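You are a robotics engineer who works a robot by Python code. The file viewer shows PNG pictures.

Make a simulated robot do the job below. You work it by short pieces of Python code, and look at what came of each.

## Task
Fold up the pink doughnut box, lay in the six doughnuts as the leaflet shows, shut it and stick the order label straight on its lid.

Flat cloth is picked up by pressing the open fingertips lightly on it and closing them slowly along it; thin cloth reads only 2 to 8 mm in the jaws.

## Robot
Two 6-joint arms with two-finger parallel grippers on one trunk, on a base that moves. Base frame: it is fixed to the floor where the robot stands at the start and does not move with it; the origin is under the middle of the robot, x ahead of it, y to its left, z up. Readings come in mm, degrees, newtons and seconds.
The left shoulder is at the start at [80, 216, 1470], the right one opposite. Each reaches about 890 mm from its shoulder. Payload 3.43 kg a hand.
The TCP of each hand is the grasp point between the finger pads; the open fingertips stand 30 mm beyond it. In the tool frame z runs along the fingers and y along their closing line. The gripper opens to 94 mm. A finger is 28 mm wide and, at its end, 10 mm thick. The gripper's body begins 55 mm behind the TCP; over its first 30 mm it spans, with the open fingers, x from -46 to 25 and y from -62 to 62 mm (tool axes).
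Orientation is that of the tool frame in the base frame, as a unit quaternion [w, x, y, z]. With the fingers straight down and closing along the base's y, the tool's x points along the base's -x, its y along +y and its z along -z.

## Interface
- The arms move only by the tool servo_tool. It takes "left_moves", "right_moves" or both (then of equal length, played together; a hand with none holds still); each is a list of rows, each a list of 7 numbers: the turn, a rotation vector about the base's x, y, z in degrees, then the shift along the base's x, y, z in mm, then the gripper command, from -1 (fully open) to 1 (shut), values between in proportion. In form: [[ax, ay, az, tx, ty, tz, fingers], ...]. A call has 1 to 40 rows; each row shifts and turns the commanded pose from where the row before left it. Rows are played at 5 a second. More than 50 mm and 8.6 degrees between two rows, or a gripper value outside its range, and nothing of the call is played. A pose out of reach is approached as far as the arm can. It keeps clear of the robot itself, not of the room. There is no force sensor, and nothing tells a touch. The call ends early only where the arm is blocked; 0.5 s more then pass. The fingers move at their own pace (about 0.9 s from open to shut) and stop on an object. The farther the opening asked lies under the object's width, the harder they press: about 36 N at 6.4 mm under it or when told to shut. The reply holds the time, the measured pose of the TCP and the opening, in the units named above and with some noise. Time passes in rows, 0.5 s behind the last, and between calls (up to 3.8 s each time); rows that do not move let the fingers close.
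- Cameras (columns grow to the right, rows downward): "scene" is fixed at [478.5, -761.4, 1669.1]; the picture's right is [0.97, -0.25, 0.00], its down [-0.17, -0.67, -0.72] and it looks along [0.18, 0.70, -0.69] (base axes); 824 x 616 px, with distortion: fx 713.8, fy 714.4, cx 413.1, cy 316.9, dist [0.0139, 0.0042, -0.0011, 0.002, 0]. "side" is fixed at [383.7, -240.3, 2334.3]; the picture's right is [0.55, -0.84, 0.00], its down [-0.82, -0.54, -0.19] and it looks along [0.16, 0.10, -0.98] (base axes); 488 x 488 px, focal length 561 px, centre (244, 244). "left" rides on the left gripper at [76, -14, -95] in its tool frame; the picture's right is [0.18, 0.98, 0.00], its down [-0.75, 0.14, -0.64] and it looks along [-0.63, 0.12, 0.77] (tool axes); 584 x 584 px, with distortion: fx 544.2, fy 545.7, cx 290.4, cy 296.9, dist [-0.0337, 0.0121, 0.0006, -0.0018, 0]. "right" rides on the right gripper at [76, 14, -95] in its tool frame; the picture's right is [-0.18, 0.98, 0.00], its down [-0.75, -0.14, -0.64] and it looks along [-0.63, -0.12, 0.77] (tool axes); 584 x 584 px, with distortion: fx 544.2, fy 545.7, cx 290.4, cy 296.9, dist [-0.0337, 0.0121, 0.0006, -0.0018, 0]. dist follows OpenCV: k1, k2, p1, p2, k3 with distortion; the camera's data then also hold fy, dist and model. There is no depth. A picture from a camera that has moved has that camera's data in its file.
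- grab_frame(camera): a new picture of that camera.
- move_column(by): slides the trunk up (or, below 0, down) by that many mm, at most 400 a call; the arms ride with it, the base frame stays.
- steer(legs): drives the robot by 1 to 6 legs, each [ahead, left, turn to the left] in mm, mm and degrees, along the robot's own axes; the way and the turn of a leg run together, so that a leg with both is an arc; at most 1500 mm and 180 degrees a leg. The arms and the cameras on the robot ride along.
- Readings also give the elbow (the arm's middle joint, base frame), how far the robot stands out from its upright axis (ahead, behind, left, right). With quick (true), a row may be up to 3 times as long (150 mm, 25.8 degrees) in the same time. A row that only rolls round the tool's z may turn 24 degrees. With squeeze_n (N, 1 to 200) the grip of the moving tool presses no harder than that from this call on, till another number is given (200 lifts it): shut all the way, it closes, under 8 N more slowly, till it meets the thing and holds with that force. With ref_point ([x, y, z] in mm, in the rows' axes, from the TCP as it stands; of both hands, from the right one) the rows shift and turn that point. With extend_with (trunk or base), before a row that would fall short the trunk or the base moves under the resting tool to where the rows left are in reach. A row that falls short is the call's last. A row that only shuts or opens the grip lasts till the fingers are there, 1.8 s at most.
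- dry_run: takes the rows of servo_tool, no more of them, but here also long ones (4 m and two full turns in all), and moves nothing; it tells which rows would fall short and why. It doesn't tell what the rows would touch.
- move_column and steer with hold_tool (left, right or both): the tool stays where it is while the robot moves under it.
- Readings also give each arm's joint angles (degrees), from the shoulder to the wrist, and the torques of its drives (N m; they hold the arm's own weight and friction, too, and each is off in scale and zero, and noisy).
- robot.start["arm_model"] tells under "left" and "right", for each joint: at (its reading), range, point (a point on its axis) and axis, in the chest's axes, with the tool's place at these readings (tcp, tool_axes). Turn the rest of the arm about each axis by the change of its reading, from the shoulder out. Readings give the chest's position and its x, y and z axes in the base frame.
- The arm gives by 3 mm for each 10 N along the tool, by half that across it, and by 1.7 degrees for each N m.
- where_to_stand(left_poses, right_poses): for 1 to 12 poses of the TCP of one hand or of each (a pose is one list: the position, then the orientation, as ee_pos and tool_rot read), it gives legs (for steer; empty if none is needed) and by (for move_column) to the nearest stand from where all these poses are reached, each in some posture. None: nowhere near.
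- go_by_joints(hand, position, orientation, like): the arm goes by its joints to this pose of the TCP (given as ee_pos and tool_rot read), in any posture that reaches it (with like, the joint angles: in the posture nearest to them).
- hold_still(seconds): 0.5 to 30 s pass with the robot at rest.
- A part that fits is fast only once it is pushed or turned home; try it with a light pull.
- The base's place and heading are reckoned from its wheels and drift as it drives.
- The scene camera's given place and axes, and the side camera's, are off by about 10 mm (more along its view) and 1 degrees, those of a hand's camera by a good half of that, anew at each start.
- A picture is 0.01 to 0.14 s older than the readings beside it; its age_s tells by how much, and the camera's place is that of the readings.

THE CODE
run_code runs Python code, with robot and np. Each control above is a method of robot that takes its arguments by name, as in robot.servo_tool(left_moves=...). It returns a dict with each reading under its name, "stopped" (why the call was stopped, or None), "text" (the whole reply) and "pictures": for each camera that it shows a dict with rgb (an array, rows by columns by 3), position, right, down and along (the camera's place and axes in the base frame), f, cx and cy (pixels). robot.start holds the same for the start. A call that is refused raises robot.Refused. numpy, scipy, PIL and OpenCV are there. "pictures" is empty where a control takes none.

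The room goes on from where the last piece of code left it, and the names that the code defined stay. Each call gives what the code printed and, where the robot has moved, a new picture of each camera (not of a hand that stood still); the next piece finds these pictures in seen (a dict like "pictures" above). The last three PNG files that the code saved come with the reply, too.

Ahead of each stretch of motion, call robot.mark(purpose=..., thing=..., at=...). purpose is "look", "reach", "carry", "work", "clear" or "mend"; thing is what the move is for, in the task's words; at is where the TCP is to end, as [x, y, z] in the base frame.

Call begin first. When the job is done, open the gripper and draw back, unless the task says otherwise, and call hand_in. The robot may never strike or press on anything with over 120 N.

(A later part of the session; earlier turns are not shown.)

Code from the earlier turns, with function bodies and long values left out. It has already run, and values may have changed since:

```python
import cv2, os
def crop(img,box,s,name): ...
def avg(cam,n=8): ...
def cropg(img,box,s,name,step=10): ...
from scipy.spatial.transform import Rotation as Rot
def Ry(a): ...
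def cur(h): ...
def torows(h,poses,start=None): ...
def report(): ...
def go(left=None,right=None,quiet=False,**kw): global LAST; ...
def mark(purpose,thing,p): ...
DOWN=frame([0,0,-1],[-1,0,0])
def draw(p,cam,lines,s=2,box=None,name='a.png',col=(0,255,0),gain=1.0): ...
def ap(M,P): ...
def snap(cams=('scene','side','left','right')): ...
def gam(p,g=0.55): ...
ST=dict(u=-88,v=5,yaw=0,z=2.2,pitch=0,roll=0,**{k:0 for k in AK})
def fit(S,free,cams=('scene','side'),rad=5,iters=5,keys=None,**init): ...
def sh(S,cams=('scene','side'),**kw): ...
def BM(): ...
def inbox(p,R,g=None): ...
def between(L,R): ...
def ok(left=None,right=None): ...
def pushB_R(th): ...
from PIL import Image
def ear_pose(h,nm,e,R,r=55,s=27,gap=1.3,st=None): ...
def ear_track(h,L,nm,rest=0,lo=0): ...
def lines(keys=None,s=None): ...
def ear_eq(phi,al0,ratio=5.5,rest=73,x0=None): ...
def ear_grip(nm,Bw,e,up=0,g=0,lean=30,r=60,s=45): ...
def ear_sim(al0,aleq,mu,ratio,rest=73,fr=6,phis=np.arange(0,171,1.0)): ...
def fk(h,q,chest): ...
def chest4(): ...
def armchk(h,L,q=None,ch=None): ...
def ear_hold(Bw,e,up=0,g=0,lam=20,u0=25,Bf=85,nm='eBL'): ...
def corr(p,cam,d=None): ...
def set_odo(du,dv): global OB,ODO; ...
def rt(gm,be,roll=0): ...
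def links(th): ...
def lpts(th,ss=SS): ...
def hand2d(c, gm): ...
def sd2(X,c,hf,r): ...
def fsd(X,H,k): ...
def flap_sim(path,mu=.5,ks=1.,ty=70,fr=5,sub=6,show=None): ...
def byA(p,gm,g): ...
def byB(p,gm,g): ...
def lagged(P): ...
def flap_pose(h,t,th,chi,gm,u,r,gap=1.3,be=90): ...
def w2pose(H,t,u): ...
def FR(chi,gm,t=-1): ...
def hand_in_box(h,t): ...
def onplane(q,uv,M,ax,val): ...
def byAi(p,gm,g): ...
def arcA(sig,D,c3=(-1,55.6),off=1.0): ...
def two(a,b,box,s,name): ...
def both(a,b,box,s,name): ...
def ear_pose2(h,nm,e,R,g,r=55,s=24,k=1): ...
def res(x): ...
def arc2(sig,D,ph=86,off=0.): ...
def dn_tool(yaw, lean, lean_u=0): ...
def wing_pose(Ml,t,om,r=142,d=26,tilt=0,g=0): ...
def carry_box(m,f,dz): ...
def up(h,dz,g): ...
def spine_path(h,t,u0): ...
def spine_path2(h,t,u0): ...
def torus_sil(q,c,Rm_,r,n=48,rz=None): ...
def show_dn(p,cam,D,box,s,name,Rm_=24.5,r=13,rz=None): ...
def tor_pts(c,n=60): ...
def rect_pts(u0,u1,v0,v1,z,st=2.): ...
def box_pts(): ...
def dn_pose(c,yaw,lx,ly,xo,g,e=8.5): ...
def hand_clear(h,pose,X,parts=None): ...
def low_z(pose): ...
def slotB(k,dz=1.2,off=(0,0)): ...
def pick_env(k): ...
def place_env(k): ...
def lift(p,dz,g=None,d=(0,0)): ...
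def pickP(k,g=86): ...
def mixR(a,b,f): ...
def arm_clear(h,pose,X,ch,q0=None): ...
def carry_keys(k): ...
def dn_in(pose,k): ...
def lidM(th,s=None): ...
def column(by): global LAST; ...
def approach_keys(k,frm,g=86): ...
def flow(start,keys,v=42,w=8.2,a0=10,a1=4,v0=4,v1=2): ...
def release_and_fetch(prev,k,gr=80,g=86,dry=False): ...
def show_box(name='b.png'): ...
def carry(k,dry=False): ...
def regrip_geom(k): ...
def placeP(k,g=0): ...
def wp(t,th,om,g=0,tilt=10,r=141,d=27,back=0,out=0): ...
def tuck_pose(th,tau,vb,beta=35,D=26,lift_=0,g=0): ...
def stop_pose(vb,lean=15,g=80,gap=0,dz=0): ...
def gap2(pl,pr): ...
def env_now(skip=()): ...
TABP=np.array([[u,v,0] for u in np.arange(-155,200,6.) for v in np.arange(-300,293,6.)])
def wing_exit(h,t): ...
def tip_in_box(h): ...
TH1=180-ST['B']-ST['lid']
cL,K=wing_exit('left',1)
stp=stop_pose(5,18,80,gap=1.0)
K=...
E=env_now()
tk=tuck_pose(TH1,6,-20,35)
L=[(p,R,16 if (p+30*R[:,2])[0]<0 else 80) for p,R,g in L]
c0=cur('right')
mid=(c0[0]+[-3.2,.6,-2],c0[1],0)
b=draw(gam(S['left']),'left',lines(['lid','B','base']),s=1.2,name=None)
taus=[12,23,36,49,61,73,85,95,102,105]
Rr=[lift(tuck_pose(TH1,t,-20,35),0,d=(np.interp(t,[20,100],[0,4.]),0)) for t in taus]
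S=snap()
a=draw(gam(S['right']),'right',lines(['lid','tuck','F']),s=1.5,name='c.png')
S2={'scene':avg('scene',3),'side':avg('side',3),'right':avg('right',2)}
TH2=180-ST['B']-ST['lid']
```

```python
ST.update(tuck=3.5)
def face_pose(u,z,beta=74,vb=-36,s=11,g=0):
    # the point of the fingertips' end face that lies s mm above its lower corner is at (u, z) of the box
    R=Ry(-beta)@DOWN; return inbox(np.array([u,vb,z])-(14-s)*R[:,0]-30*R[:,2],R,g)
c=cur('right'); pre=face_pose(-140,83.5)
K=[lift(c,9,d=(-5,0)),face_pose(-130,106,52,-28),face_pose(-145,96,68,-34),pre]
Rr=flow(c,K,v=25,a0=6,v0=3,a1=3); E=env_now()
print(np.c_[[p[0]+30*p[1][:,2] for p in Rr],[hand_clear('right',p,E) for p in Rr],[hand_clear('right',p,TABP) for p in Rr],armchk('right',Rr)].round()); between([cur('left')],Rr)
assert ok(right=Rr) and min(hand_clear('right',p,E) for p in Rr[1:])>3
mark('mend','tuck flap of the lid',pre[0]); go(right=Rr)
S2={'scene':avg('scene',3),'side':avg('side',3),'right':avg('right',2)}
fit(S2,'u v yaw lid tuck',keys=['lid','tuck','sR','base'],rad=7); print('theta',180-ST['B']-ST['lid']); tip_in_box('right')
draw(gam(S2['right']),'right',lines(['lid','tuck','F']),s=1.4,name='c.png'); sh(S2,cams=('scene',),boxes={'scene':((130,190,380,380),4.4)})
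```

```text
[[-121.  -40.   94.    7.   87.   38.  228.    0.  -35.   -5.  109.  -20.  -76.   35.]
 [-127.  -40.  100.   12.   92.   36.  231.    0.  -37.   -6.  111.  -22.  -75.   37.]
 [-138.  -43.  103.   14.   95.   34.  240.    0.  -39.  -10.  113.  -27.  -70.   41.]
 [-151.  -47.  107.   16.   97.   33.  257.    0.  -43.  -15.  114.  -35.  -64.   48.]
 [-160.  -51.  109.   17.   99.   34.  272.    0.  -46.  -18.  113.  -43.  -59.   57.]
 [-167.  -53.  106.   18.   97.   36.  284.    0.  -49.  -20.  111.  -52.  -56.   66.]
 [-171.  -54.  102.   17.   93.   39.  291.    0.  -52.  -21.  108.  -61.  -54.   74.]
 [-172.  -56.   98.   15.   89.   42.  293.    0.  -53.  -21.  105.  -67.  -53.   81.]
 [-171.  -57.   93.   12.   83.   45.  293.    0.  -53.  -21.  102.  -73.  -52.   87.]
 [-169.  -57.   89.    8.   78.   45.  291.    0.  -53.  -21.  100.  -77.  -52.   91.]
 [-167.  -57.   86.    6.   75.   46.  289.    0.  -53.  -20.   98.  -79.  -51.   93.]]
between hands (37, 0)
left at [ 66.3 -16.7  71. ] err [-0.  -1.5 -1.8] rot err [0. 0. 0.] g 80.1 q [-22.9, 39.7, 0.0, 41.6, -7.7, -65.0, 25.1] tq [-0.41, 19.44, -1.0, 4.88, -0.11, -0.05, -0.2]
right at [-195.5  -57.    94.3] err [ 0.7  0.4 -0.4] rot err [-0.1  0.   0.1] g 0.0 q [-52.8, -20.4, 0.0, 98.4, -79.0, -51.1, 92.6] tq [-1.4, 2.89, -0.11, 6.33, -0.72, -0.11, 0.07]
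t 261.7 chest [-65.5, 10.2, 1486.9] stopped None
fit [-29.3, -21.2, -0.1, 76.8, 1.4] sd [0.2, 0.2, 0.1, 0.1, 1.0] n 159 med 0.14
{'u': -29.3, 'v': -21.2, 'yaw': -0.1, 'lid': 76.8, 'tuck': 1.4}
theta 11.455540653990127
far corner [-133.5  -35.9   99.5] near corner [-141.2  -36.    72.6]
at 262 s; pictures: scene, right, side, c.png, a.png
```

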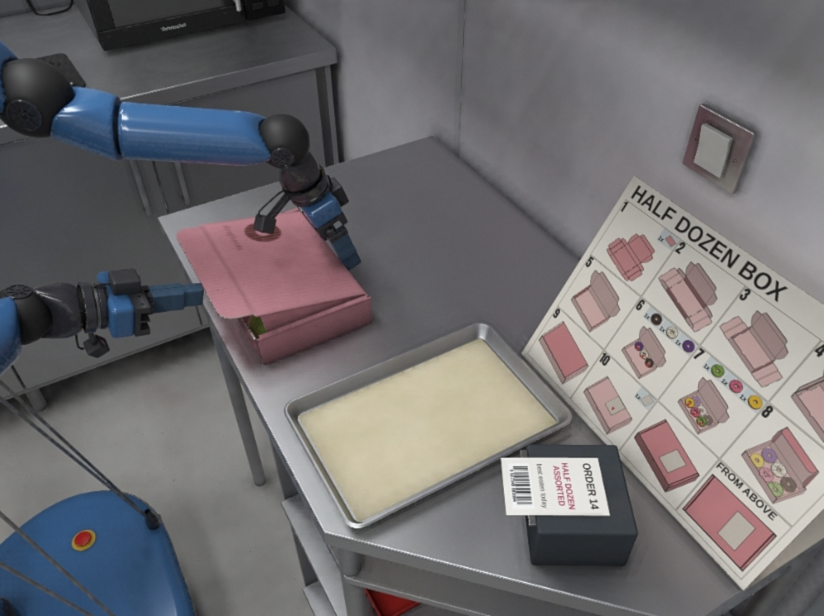

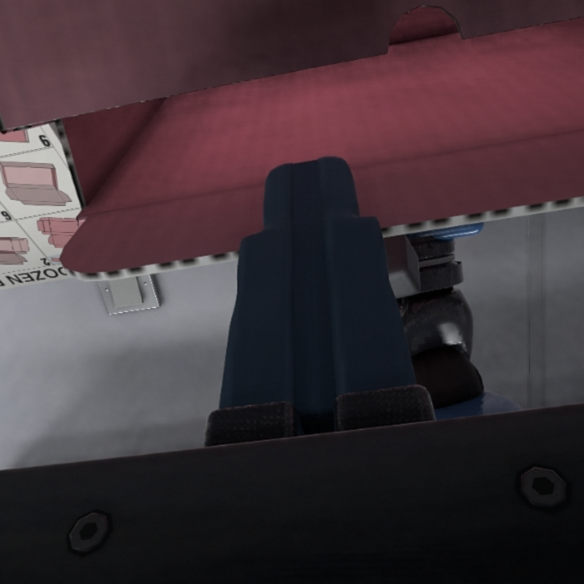

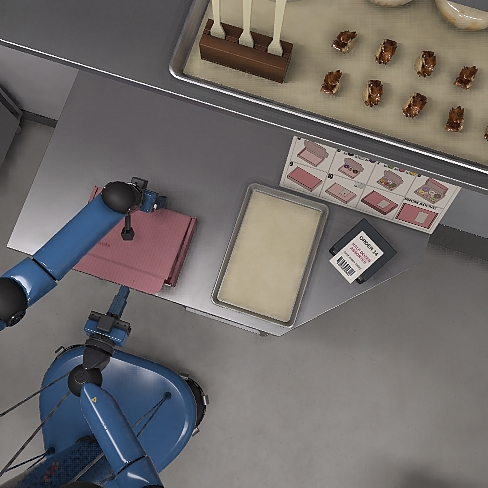

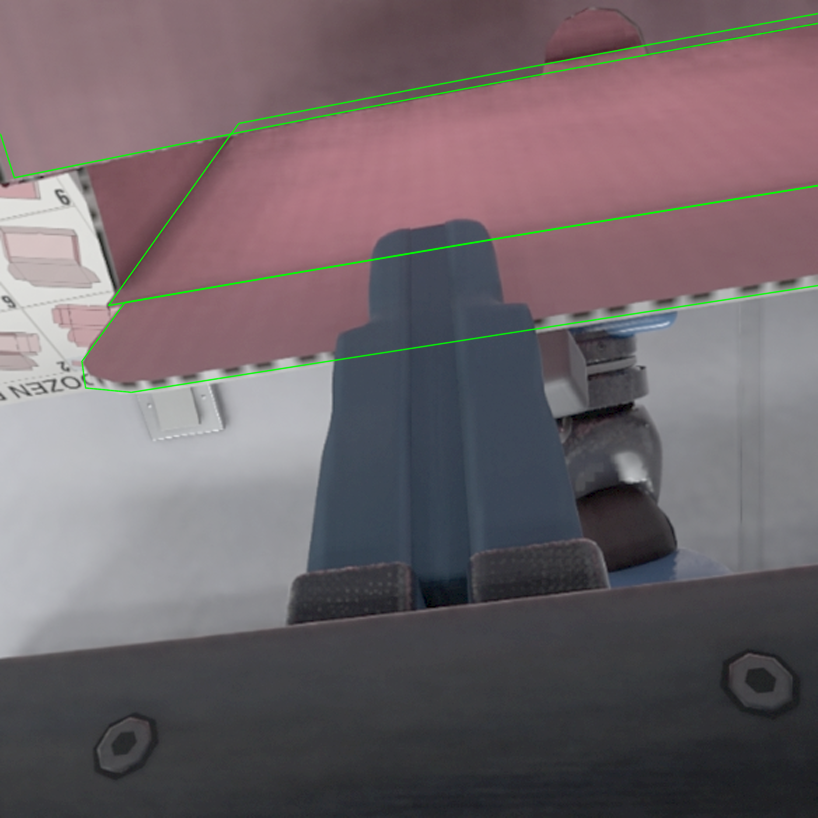

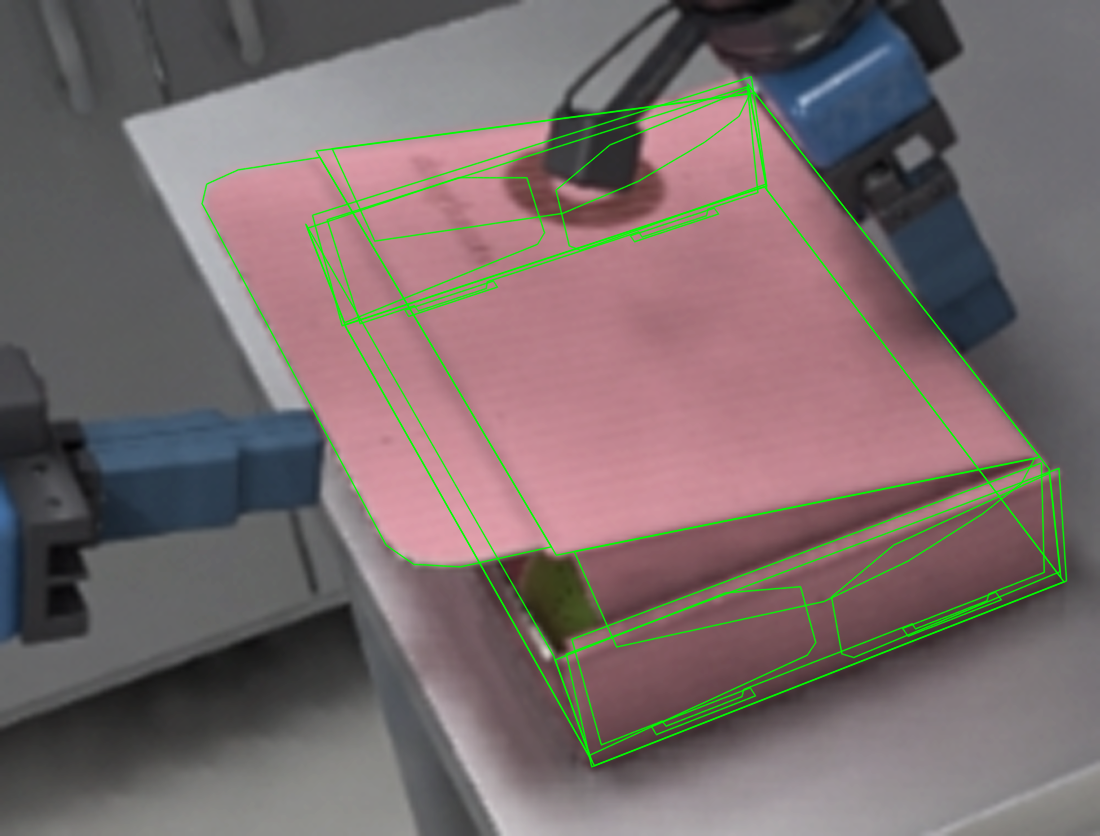

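```python
def edge_y(p,x=480,y0=150,y1=300):
    g=p['rgb'][y0:y1,x-25:x+25].astype(float); red=(g[...,0]-g[...,1]).mean(1); d=-np.diff(cv2.GaussianBlur(red[:,None],(1,5),0)[:,0]); j=np.argmax(d); w=d[j-3:j+4]; return y0+j+(w*np.arange(-3,4)).sum()/w.sum()
print(edge_y(S2['right'],530))
for i in range(6):
    r=robot.grab_frame(camera='right'); print(r.get('t'),round(edge_y(r['pictures']['right'],530),2))
```

```text
203.92335557673977
None 203.87
None 203.93
None 203.91
None 203.91
None 203.95
None 203.91
at 262 s; pictures: none, as the robot has not moved
```

```python
pts=[(-139.5,89),(-136,95.5),(-132,96),(-129.5,92),(-127.5,85.5),(-123.5,79),(-117,75),(-108,73.5),(-98,73),(-89,73),(-83,73),(-80,73)]
Rr=[face_pose(u,z,s=9) for u,z in pts]
mark('work','tuck flap of the lid',Rr[-1][0]); go(right=Rr)
S2={'scene':avg('scene',2),'side':avg('side',2),'right':avg('right',2)}
Image.fromarray(gam(S2['right'])['rgb']).resize((818,818)).save('c.png'); cropg(gam(S2['scene'],.8)['rgb'],(130,170,400,380),4,'a.png'); tip_in_box('right')
```

```text
left at [ 67.7 -18.1  74.3] err [ 1.3 -2.9  1.5] rot err [ 0.4 -0.5  0.6] g 79.9 q [-22.9, 40.0, 0.0, 41.3, -8.3, -64.6, 25.8] tq [-2.61, 16.46, -0.96, 3.23, 0.78, -1.23, -0.33]
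right at [-139.2  -57.7   86. ] err [-2.4 -0.7 -0.1] rot err [-0.2 -0.1  0.2] g 0.0 q [-42.5, -14.2, 0.0, 92.2, -79.4, -41.2, 90.0] tq [-0.09, 6.67, -0.32, 5.99, -0.77, 0.05, 0.2]
t 264.4 chest [-65.5, 10.2, 1486.9] stopped None
far corner [-77.1 -36.6  91.2] near corner [-84.8 -36.7  64.3]
at 264 s; pictures: scene, right, side, c.png, a.png
```

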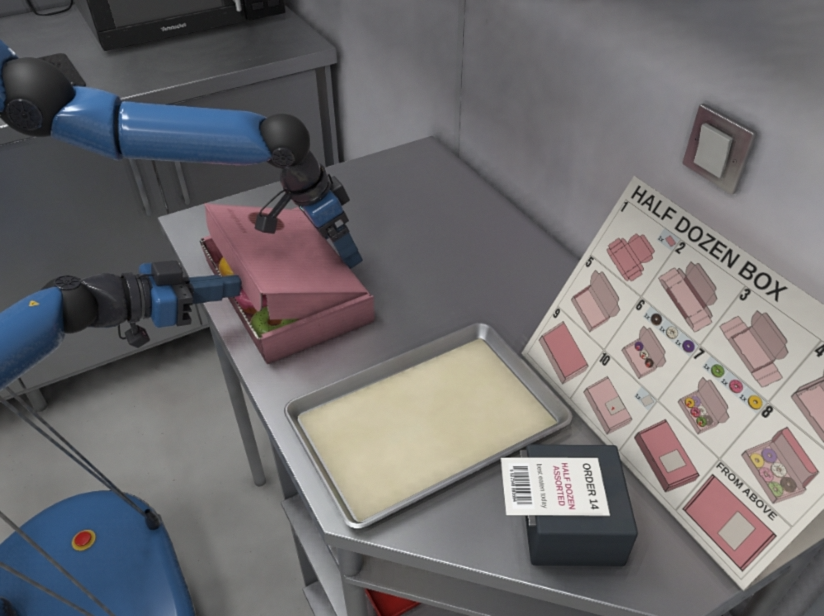

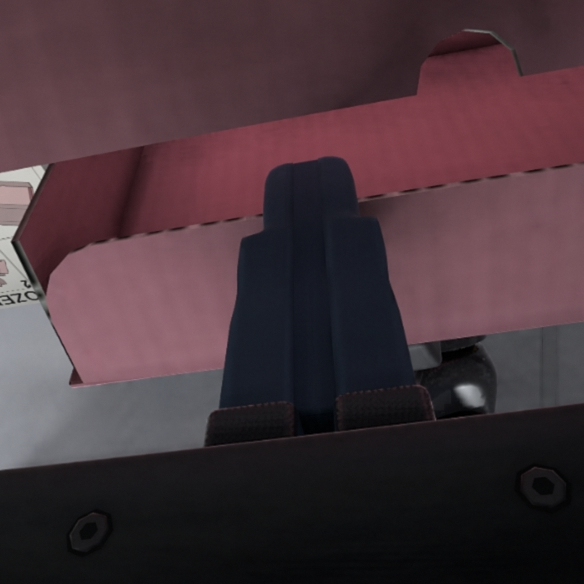

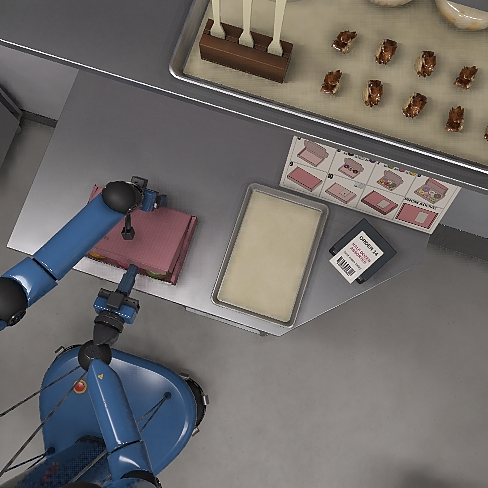

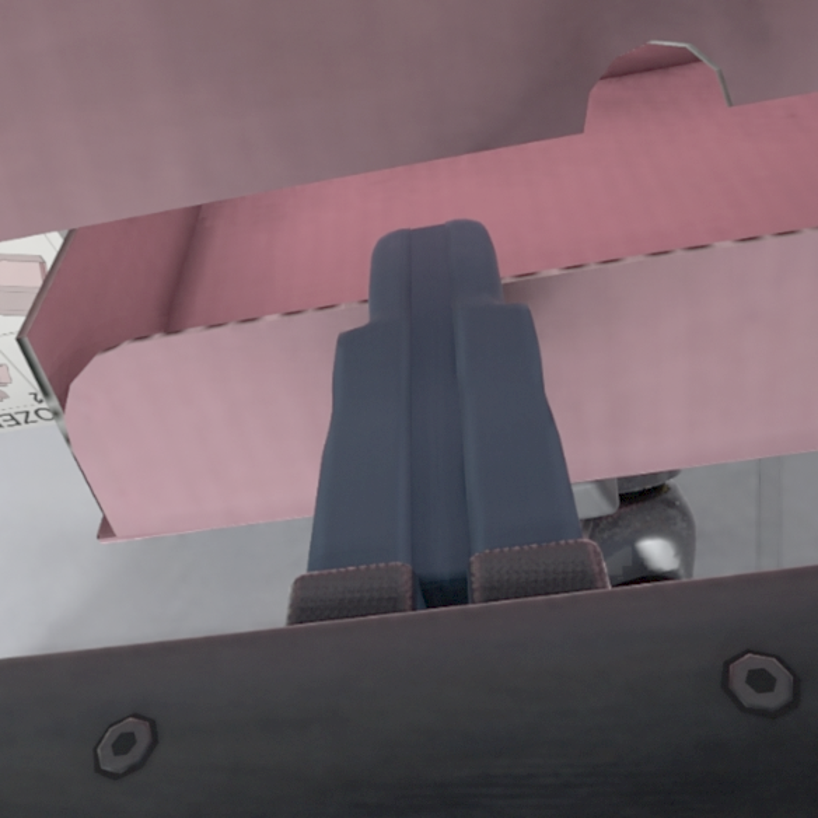

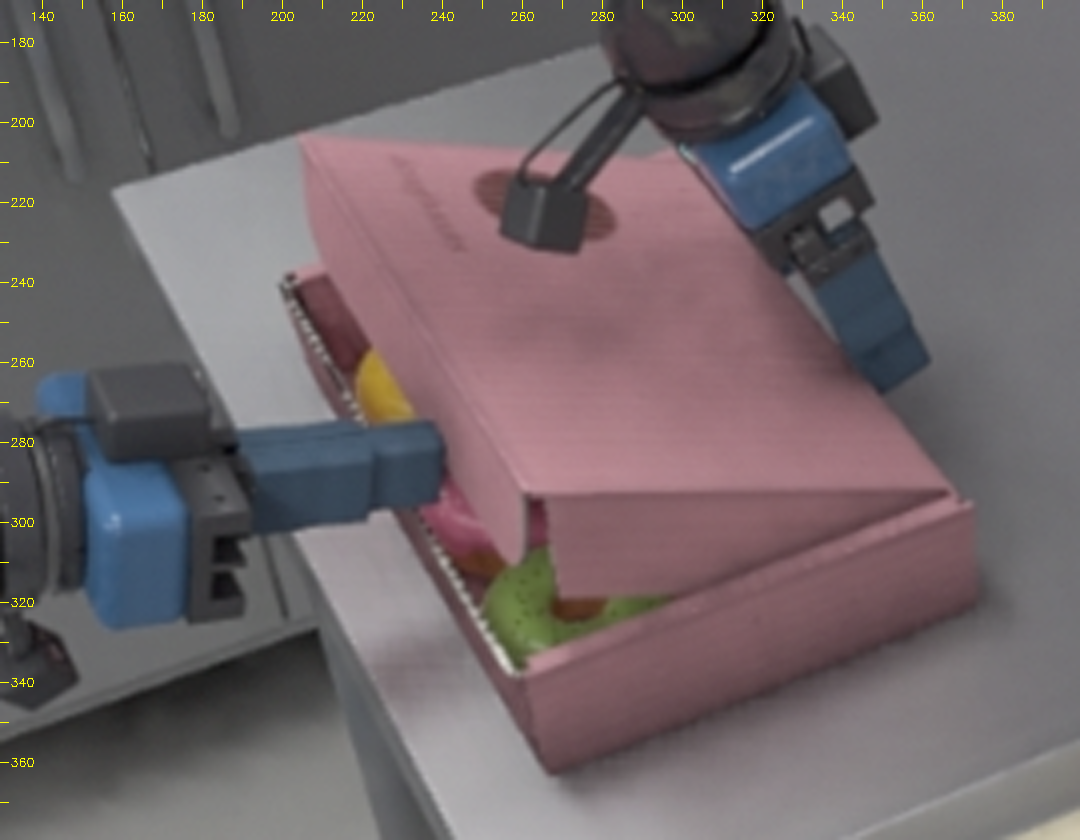

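```python
fit(S2,'u v yaw lid tuck',keys=['lid','tuck','sR','base'],rad=6,u=-25,lid=64.5,tuck=100,yaw=.5); TH3=180-ST['B']-ST['lid']; print('theta',TH3)
draw(gam(S2['right']),'right',lines(['lid','tuck','F','wR']),s=1.4,name='c.png'); sh(S2,boxes={'scene':((160,180,390,380),4.8),'side':((50,175,210,300),7)})
F_,N_=tip_in_box('right'); Mi=np.linalg.inv(BM())@lidM(TH3); C_=ap(Mi,[175,0,0]); e=np.radians(TH3-ST['tuck']); E_=C_+48*np.array([-np.cos(e),0,np.sin(e)]); print('crease',C_,'edge',E_)
```

```text
fit [-26.1, -21.1, 0.5, 64.3, 102.2] sd [0.4, 0.2, 0.2, 0.2, 1.7] n 118 med 0.21
{'u': -26.1, 'v': -21.1, 'yaw': 0.5, 'lid': 64.3, 'tuck': 102.2}
theta 23.960419855103964
far corner [-80.7 -35.9  91.2] near corner [-88.3 -35.9  64.3]
crease [-72.6  -0.  125.4] edge [-82.3  -0.   78.5]
at 264 s; pictures: c.png, a.png, b.png
```

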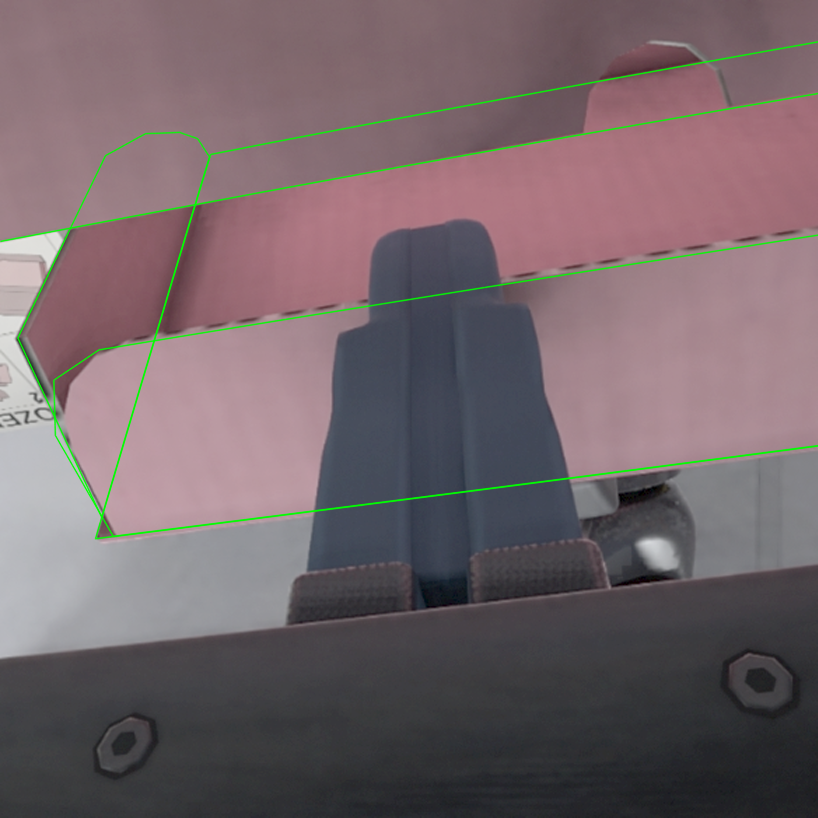

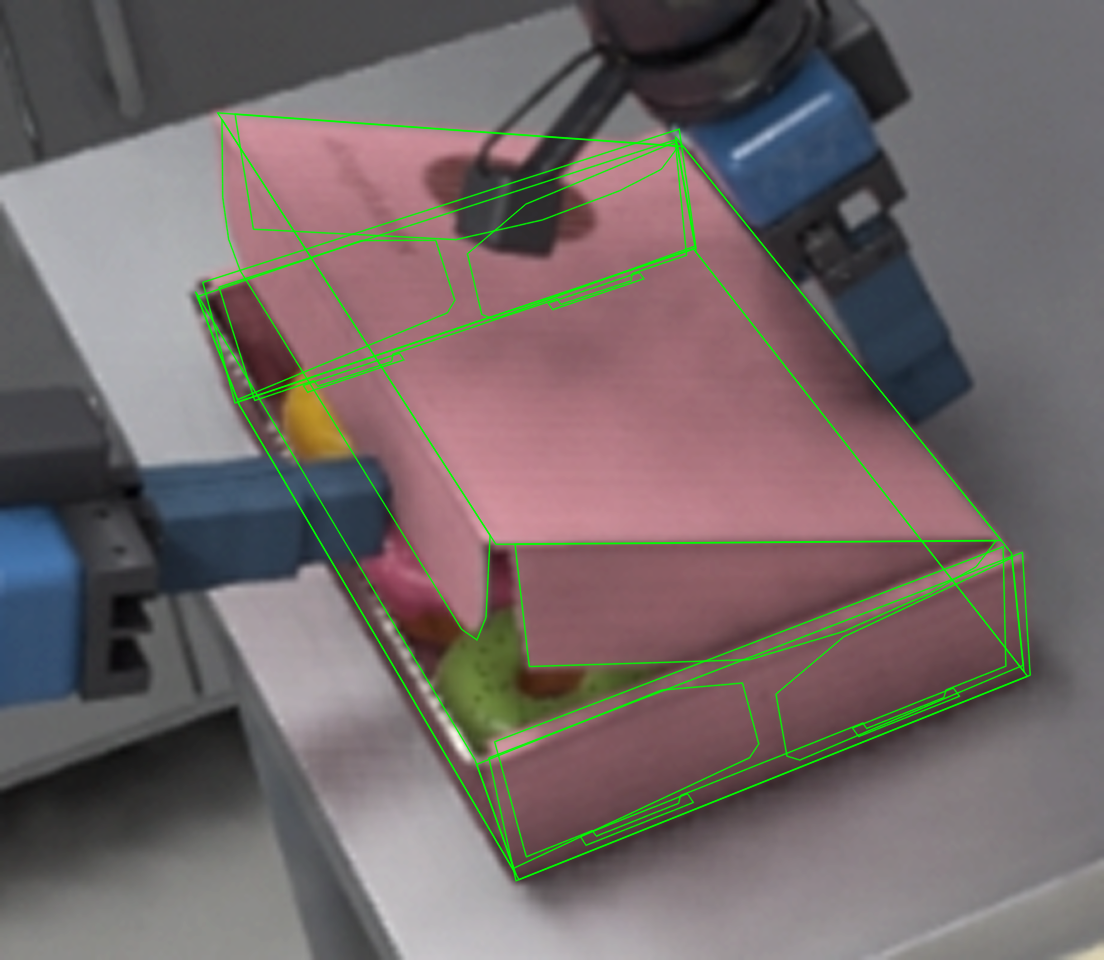

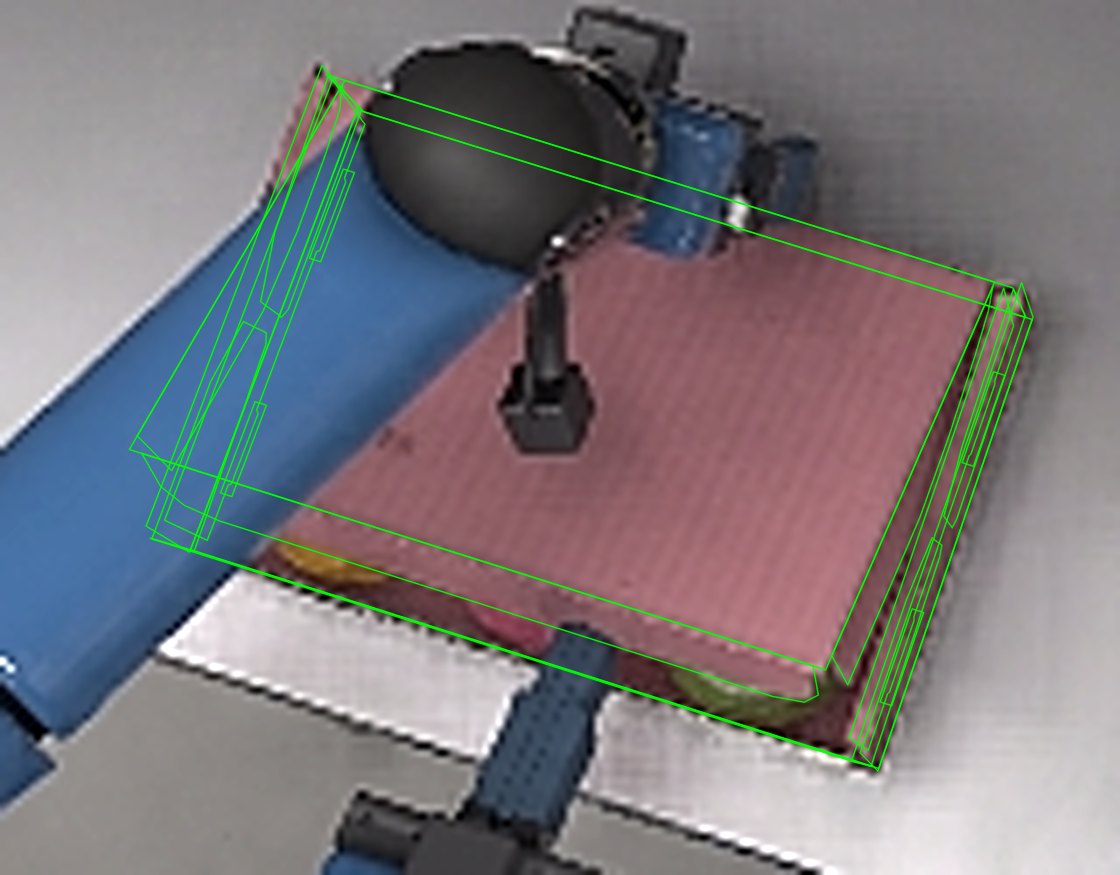

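```python
c=cur('right'); Qloc=np.array([-14+2.,0,30-2.]); Q0=c[0]+c[1]@Qloc; ax=BM()[:3,:3]@np.array([0,1.,0]); HG=lidM(0)[:3,3]
def lower_pose(th,beta,du=0):
    Q=HG+Rot.from_rotvec(ax*np.radians(th-TH3)).as_matrix()@(Q0-HG)+BM()[:3,:3]@np.array([du,0,0]); R=Rot.from_rotvec(ax*np.radians(74-beta)).as_matrix()@c[1]
    return (Q-R@Qloc,R,0)
sq=[(23.8,70),(23.2,62),(22.3,54),(21.3,46),(20.2,38),(19.1,31),(18.2,26),(17.7,24)]
Rr=[lower_pose(*x) for x in sq]; R2=[lower_pose(*x) for x in[(16.5,22),(15.2,21),(14.2,20)]]
Mb=np.linalg.inv(BM()); WF=ap(BM(),np.array([[u,v,54.3] for u in(-92.5,-96) for v in np.arange(-80,10,2.)]))
print(np.c_[[ap(Mb,p[0]+p[1]@np.array([-14,0,30.])) for p in Rr+R2],[hand_clear('right',lift(p,1.5,d=(-2.4,0)),WF) for p in Rr+R2],armchk('right',Rr+R2)].round(1))
for i in(3,7): between([cur('left')],[Rr[i]])
between([cur('left')],R2)
```

```text
[[-78.3 -35.3  90.6  12.1  52.1 253.2   0.  -41.7 -13.9  94.5 -70.4 -41.6  81.5]
 [-78.5 -35.3  88.5  11.7  47.5 251.    0.  -40.1 -13.6  99.5 -53.6 -45.1  65.3]
 [-78.9 -35.3  85.4  10.9  43.9 245.8   0.  -38.1 -12.4 103.1 -40.  -51.1  52.4]
 [-79.4 -35.3  82.1  11.   41.7 238.8   0.  -35.8 -10.2 105.3 -29.6 -58.8  42.9]
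 [-79.9 -35.3  78.4  11.7  41.  232.1   0.  -33.4  -7.2 106.  -21.8 -67.4  36. ]
 [-80.4 -35.3  74.8  12.   40.1 228.1   0.  -31.3  -4.1 105.5 -16.3 -74.9  31.7]
 [-80.8 -35.3  71.9  11.5  34.9 227.    0.  -29.8  -1.7 104.3 -13.1 -80.1  29.3]
 [-81.  -35.3  70.3  10.8  33.  227.1   0.  -29.3  -0.7 103.6 -11.9 -82.   28.5]
 [-81.3 -35.3  66.7   8.2  31.4 227.5   0.  -28.7   0.3 102.6 -10.8 -83.6  27.9]
 [-81.6 -35.3  62.7   4.9  31.  227.7   0.  -28.5   0.7 101.7 -10.2 -84.   27.7]
 [-81.8 -35.3  59.7   2.4  30.5 228.1   0.  -28.2   1.2 100.9  -9.7 -84.5  27.4]]
between hands (59, 0)
between hands (35, 0)
between hands (30, 2)
at 264 s; pictures: none, as the robot has not moved
```

```python
mark('work','tuck flap of the lid',R2[-1][0]); go(right=Rr)
S2={'scene':avg('scene',2),'side':avg('side',2),'right':avg('right',2)}
ST.update(lid=180-17.5-ST['B'])
fit(S2,'u lid tuck',keys=['lid','tuck','sR','base'],rad=6); TH4=180-ST['B']-ST['lid']; print('theta',TH4)
draw(gam(S2['right']),'right',lines(['lid','tuck','F','wR']),s=1.4,name='c.png'); sh(S2,cams=('scene',),boxes={'scene':((160,180,390,380),4.8)})
def tuck_edge():
    th=180-ST['B']-ST['lid']; Mi=np.linalg.inv(BM())@lidM(th); C_=ap(Mi,[175,0,0]); e=np.radians(th-ST['tuck']); print('crease',C_,'edge',C_+48*np.array([-np.cos(e),0,np.sin(e)]))
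tip_in_box('right'); tuck_edge()
```

```text
left at [ 67.5 -17.1  73.6] err [ 1.2 -1.9  0.8] rot err [-0.  -0.2  0.4] g 79.9 q [-22.9, 39.8, 0.0, 41.7, -7.8, -64.9, 25.5] tq [-1.68, 17.34, -0.95, 3.61, 0.27, -0.64, -0.32]
right at [-133.3  -57.    93.2] err [-1.5  0.   1.2] rot err [ 0.  -0.1  0.2] g 0.0 q [-29.3, -0.9, 0.0, 104.0, -11.9, -82.2, 28.4] tq [-0.94, 10.41, -0.37, 6.12, -0.27, 1.06, 0.13]
t 266.4 chest [-65.7, 10.4, 1486.9] stopped None
fit [-27.3, 70.6, 102.6] sd [0.3, 0.5, 1.3] n 94 med 0.28
{'u': -27.3, 'lid': 70.6, 'tuck': 102.6}
theta 17.617186539638084
far corner [-81.3 -35.1  71.5] near corner [-106.8  -35.2   60.1]
crease [-79.4  -0.  107.3] edge [-83.7  -0.   59.5]
at 266 s; pictures: scene, right, side, c.png, a.png
```

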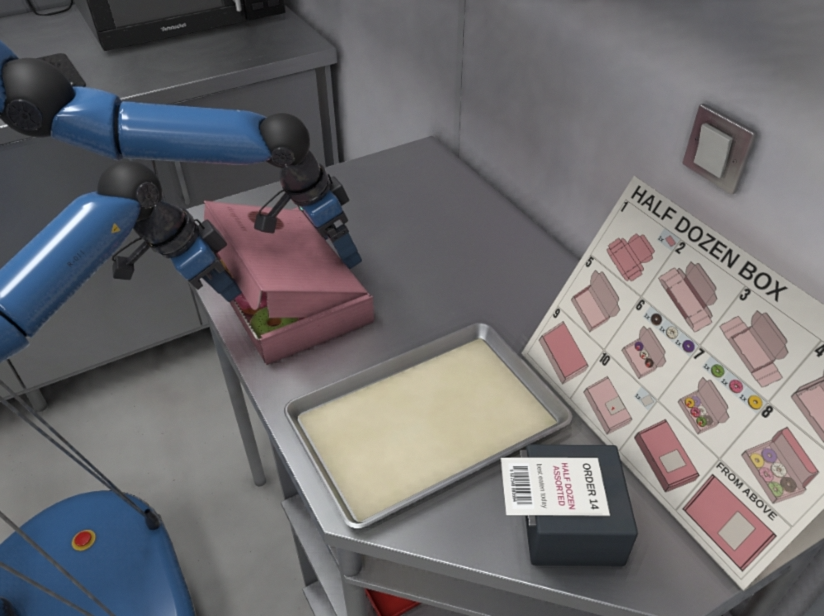

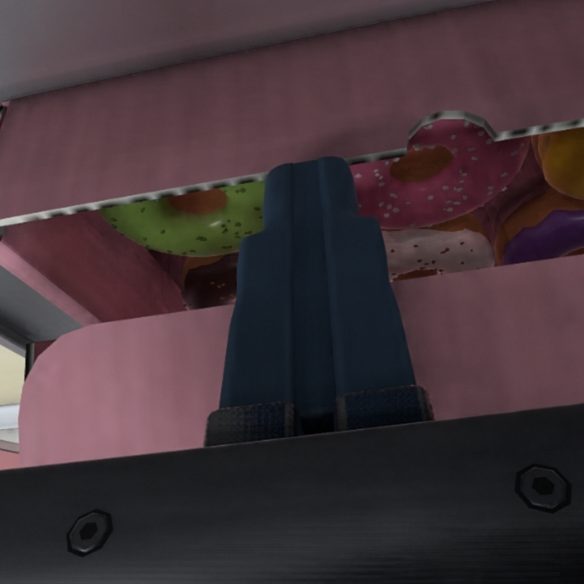

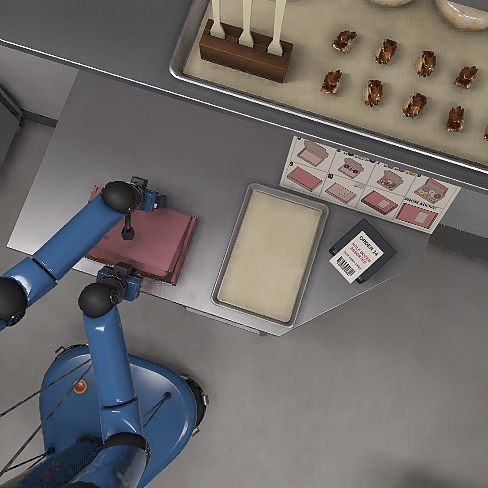

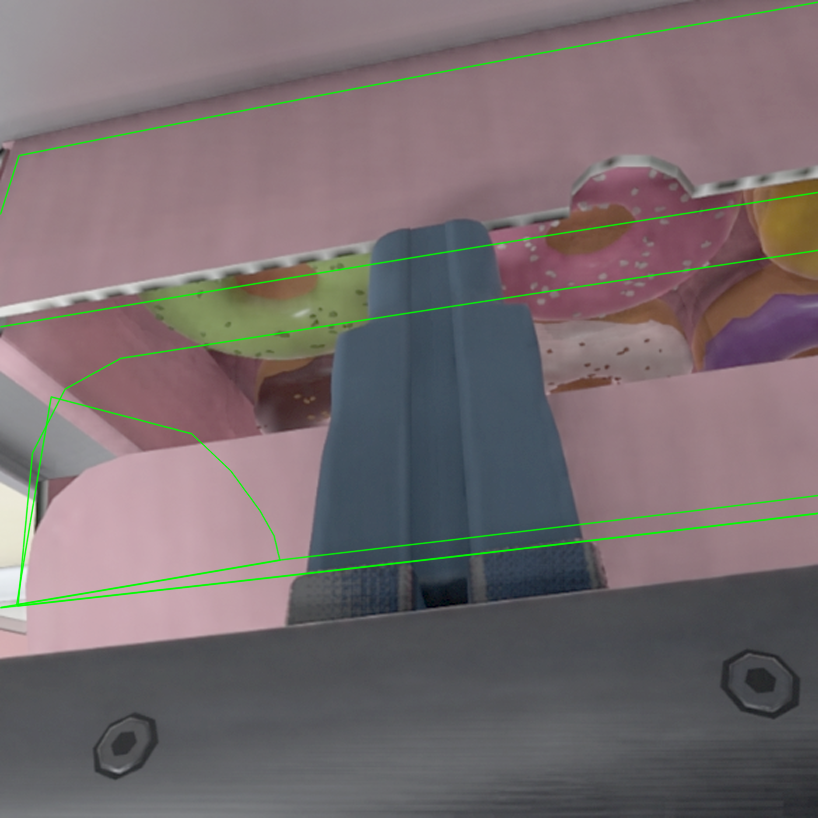

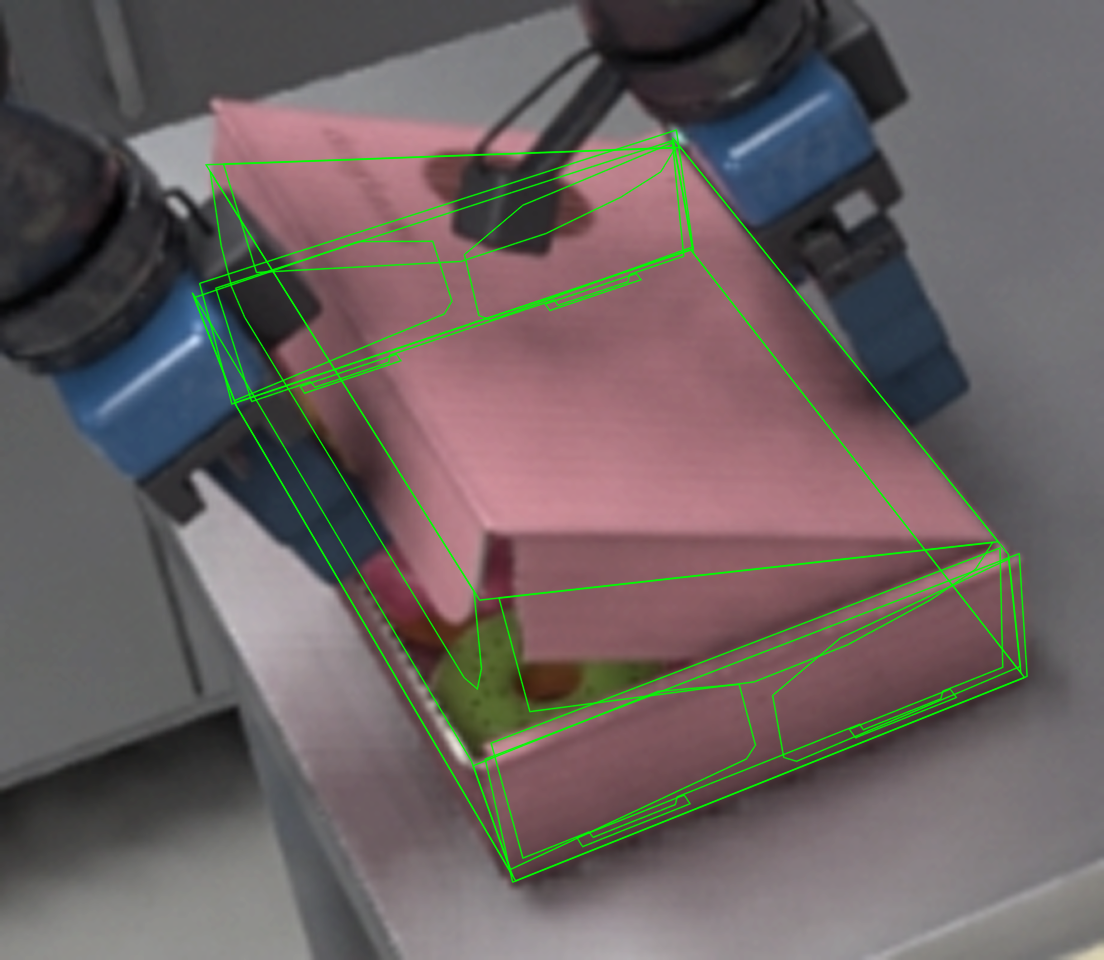

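```python
fit(S2,'u v yaw lid tuck',keys=['lid','tuck','sR','base'],rad=6,u=-26.5,lid=63.3,tuck=94); TH4=180-ST['B']-ST['lid']; print('theta',TH4)
draw(gam(S2['right']),'right',lines(['lid','tuck','F','wR']),s=1.4,name='c.png'); sh(S2,cams=('scene',),boxes={'scene':((160,180,390,380),4.8)})
tip_in_box('right'); tuck_edge(); q=corr(S2['right'],'right')
for uv in[(20,219),(140,200),(240,182),(380,156),(540,131)]: print(uv,np.round(onplane(q,uv,BM(),2,54.3),1))
for uv in[(40,93),(200,60),(400,22)]: print('foot',uv,np.round(onplane(q,uv,BM(),2,0.5),1))
```

```text
fit [-27.7, -21.7, 0.7, 62.4, 96.3] sd [0.3, 0.2, 0.2, 0.2, 1.3] n 116 med 0.28
{'u': -27.7, 'v': -21.7, 'yaw': 0.7, 'lid': 62.4, 'tuck': 96.3}
theta 25.808423235203122
far corner [-81.  -34.3  71.5] near corner [-106.6  -34.2   60.1]
crease [-70.2  -0.  130.6] edge [-86.2  -0.   85.3]
(20, 219) [ -98.1 -113.9   54.3]
(140, 200) [-97.3 -79.7  54.3]
(240, 182) [-97.6 -52.4  54.3]
(380, 156) [-98.5 -16.5  54.3]
(540, 131) [-98.   22.   54.3]
foot (40, 93) [ -92.8 -119.4    0.5]
foot (200, 60) [-92.8 -65.1   0.5]
foot (400, 22) [-92.3  -2.9   0.5]
at 266 s; pictures: c.png, a.png
```

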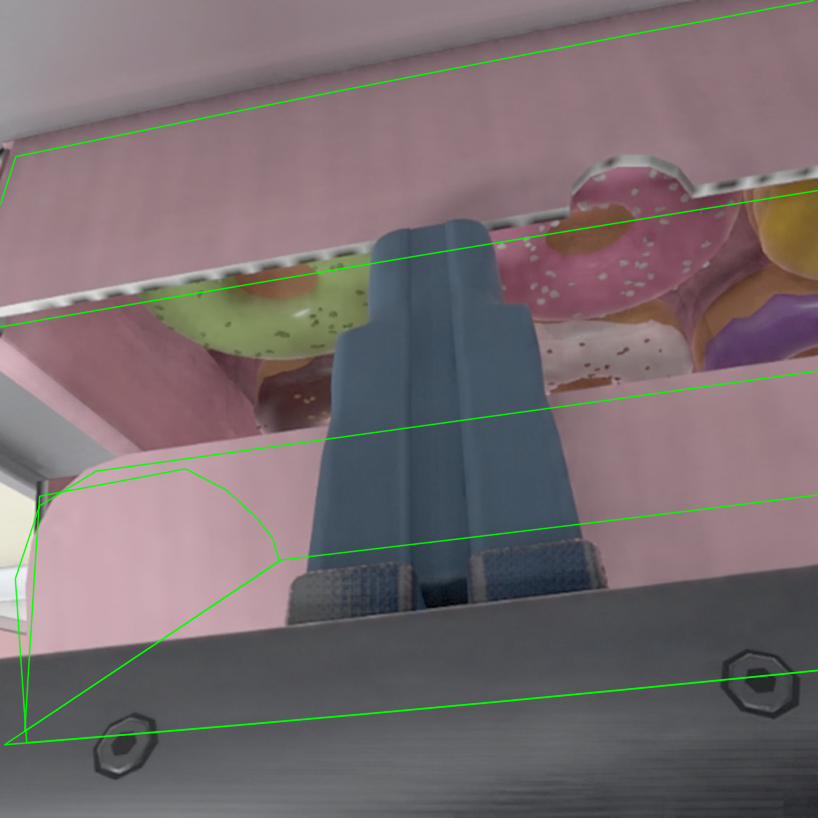

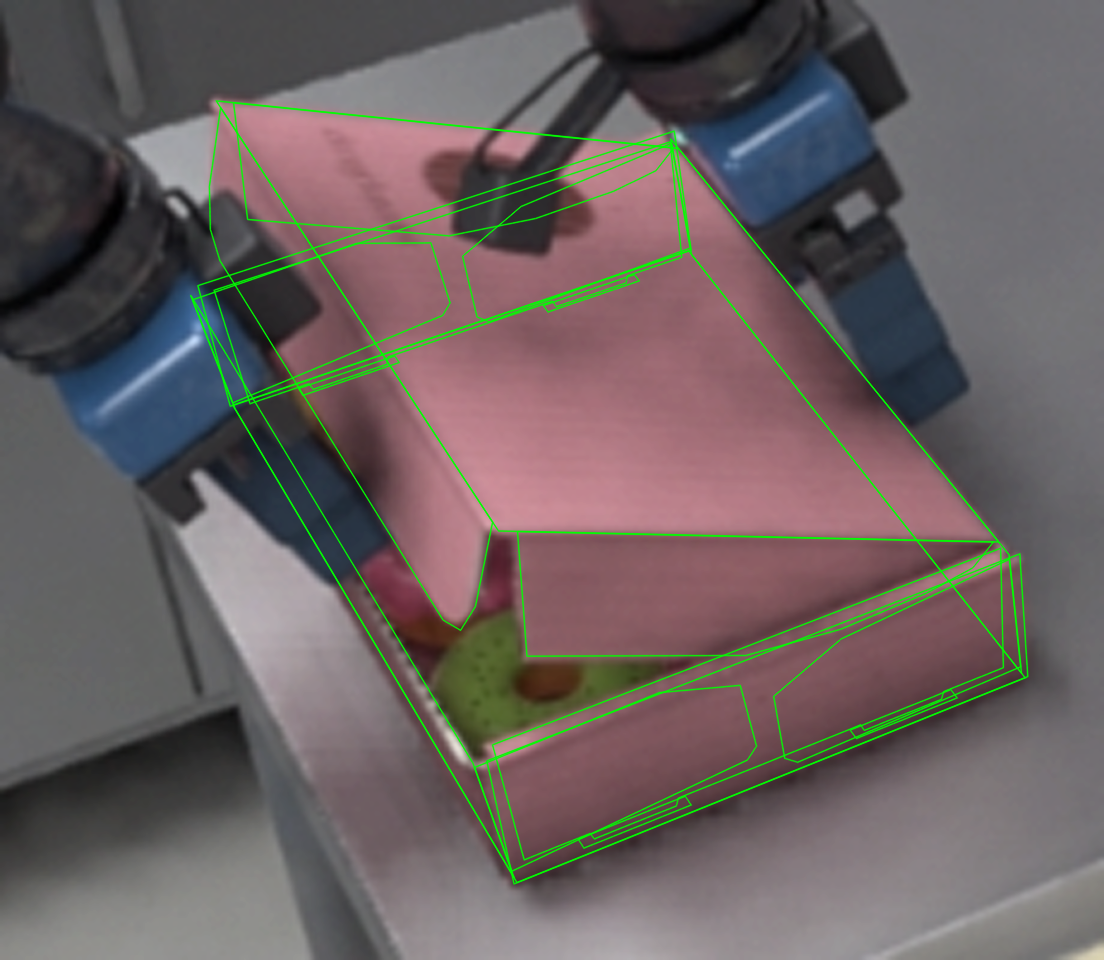

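```python
report()
```

```text
left at [ 67.5 -17.1  73.6] err [ 1.2 -1.9  0.8] rot err [-0.  -0.2  0.4] g 79.9 q [-22.9, 39.8, 0.0, 41.7, -7.8, -64.9, 25.5] tq [-1.68, 17.34, -0.95, 3.61, 0.27, -0.64, -0.32]
right at [-133.3  -57.    93.2] err [-1.5  0.   1.2] rot err [ 0.  -0.1  0.2] g 0.0 q [-29.3, -0.9, 0.0, 104.0, -11.9, -82.2, 28.4] tq [-0.94, 10.41, -0.37, 6.12, -0.27, 1.06, 0.13]
t 266.4 chest [-65.7, 10.4, 1486.9] stopped None
at 266 s; pictures: none, as the robot has not moved
```

```python
S=snap()
crop(gam(S['scene'])['rgb'],(110,40,480,420),3.2,'a.png')
Image.fromarray(np.hstack([gam(S['left'])['rgb'],gam(S['right'])['rgb']])).resize((1752,876)).save('b.png')
Image.fromarray(np.hstack([cv2.resize(gam(S['scene'])['rgb'],None,fx=1.3,fy=1.3)[:800],cv2.resize(gam(S['side'])['rgb'],(800,800))])).save('c.png')
tip_in_box('right'); tuck_edge()
```

```text
far corner [-81.  -34.3  71.5] near corner [-106.6  -34.2   60.1]
crease [-70.2  -0.  130.6] edge [-86.2  -0.   85.3]
at 266 s; pictures: a.png, b.png, c.png
```

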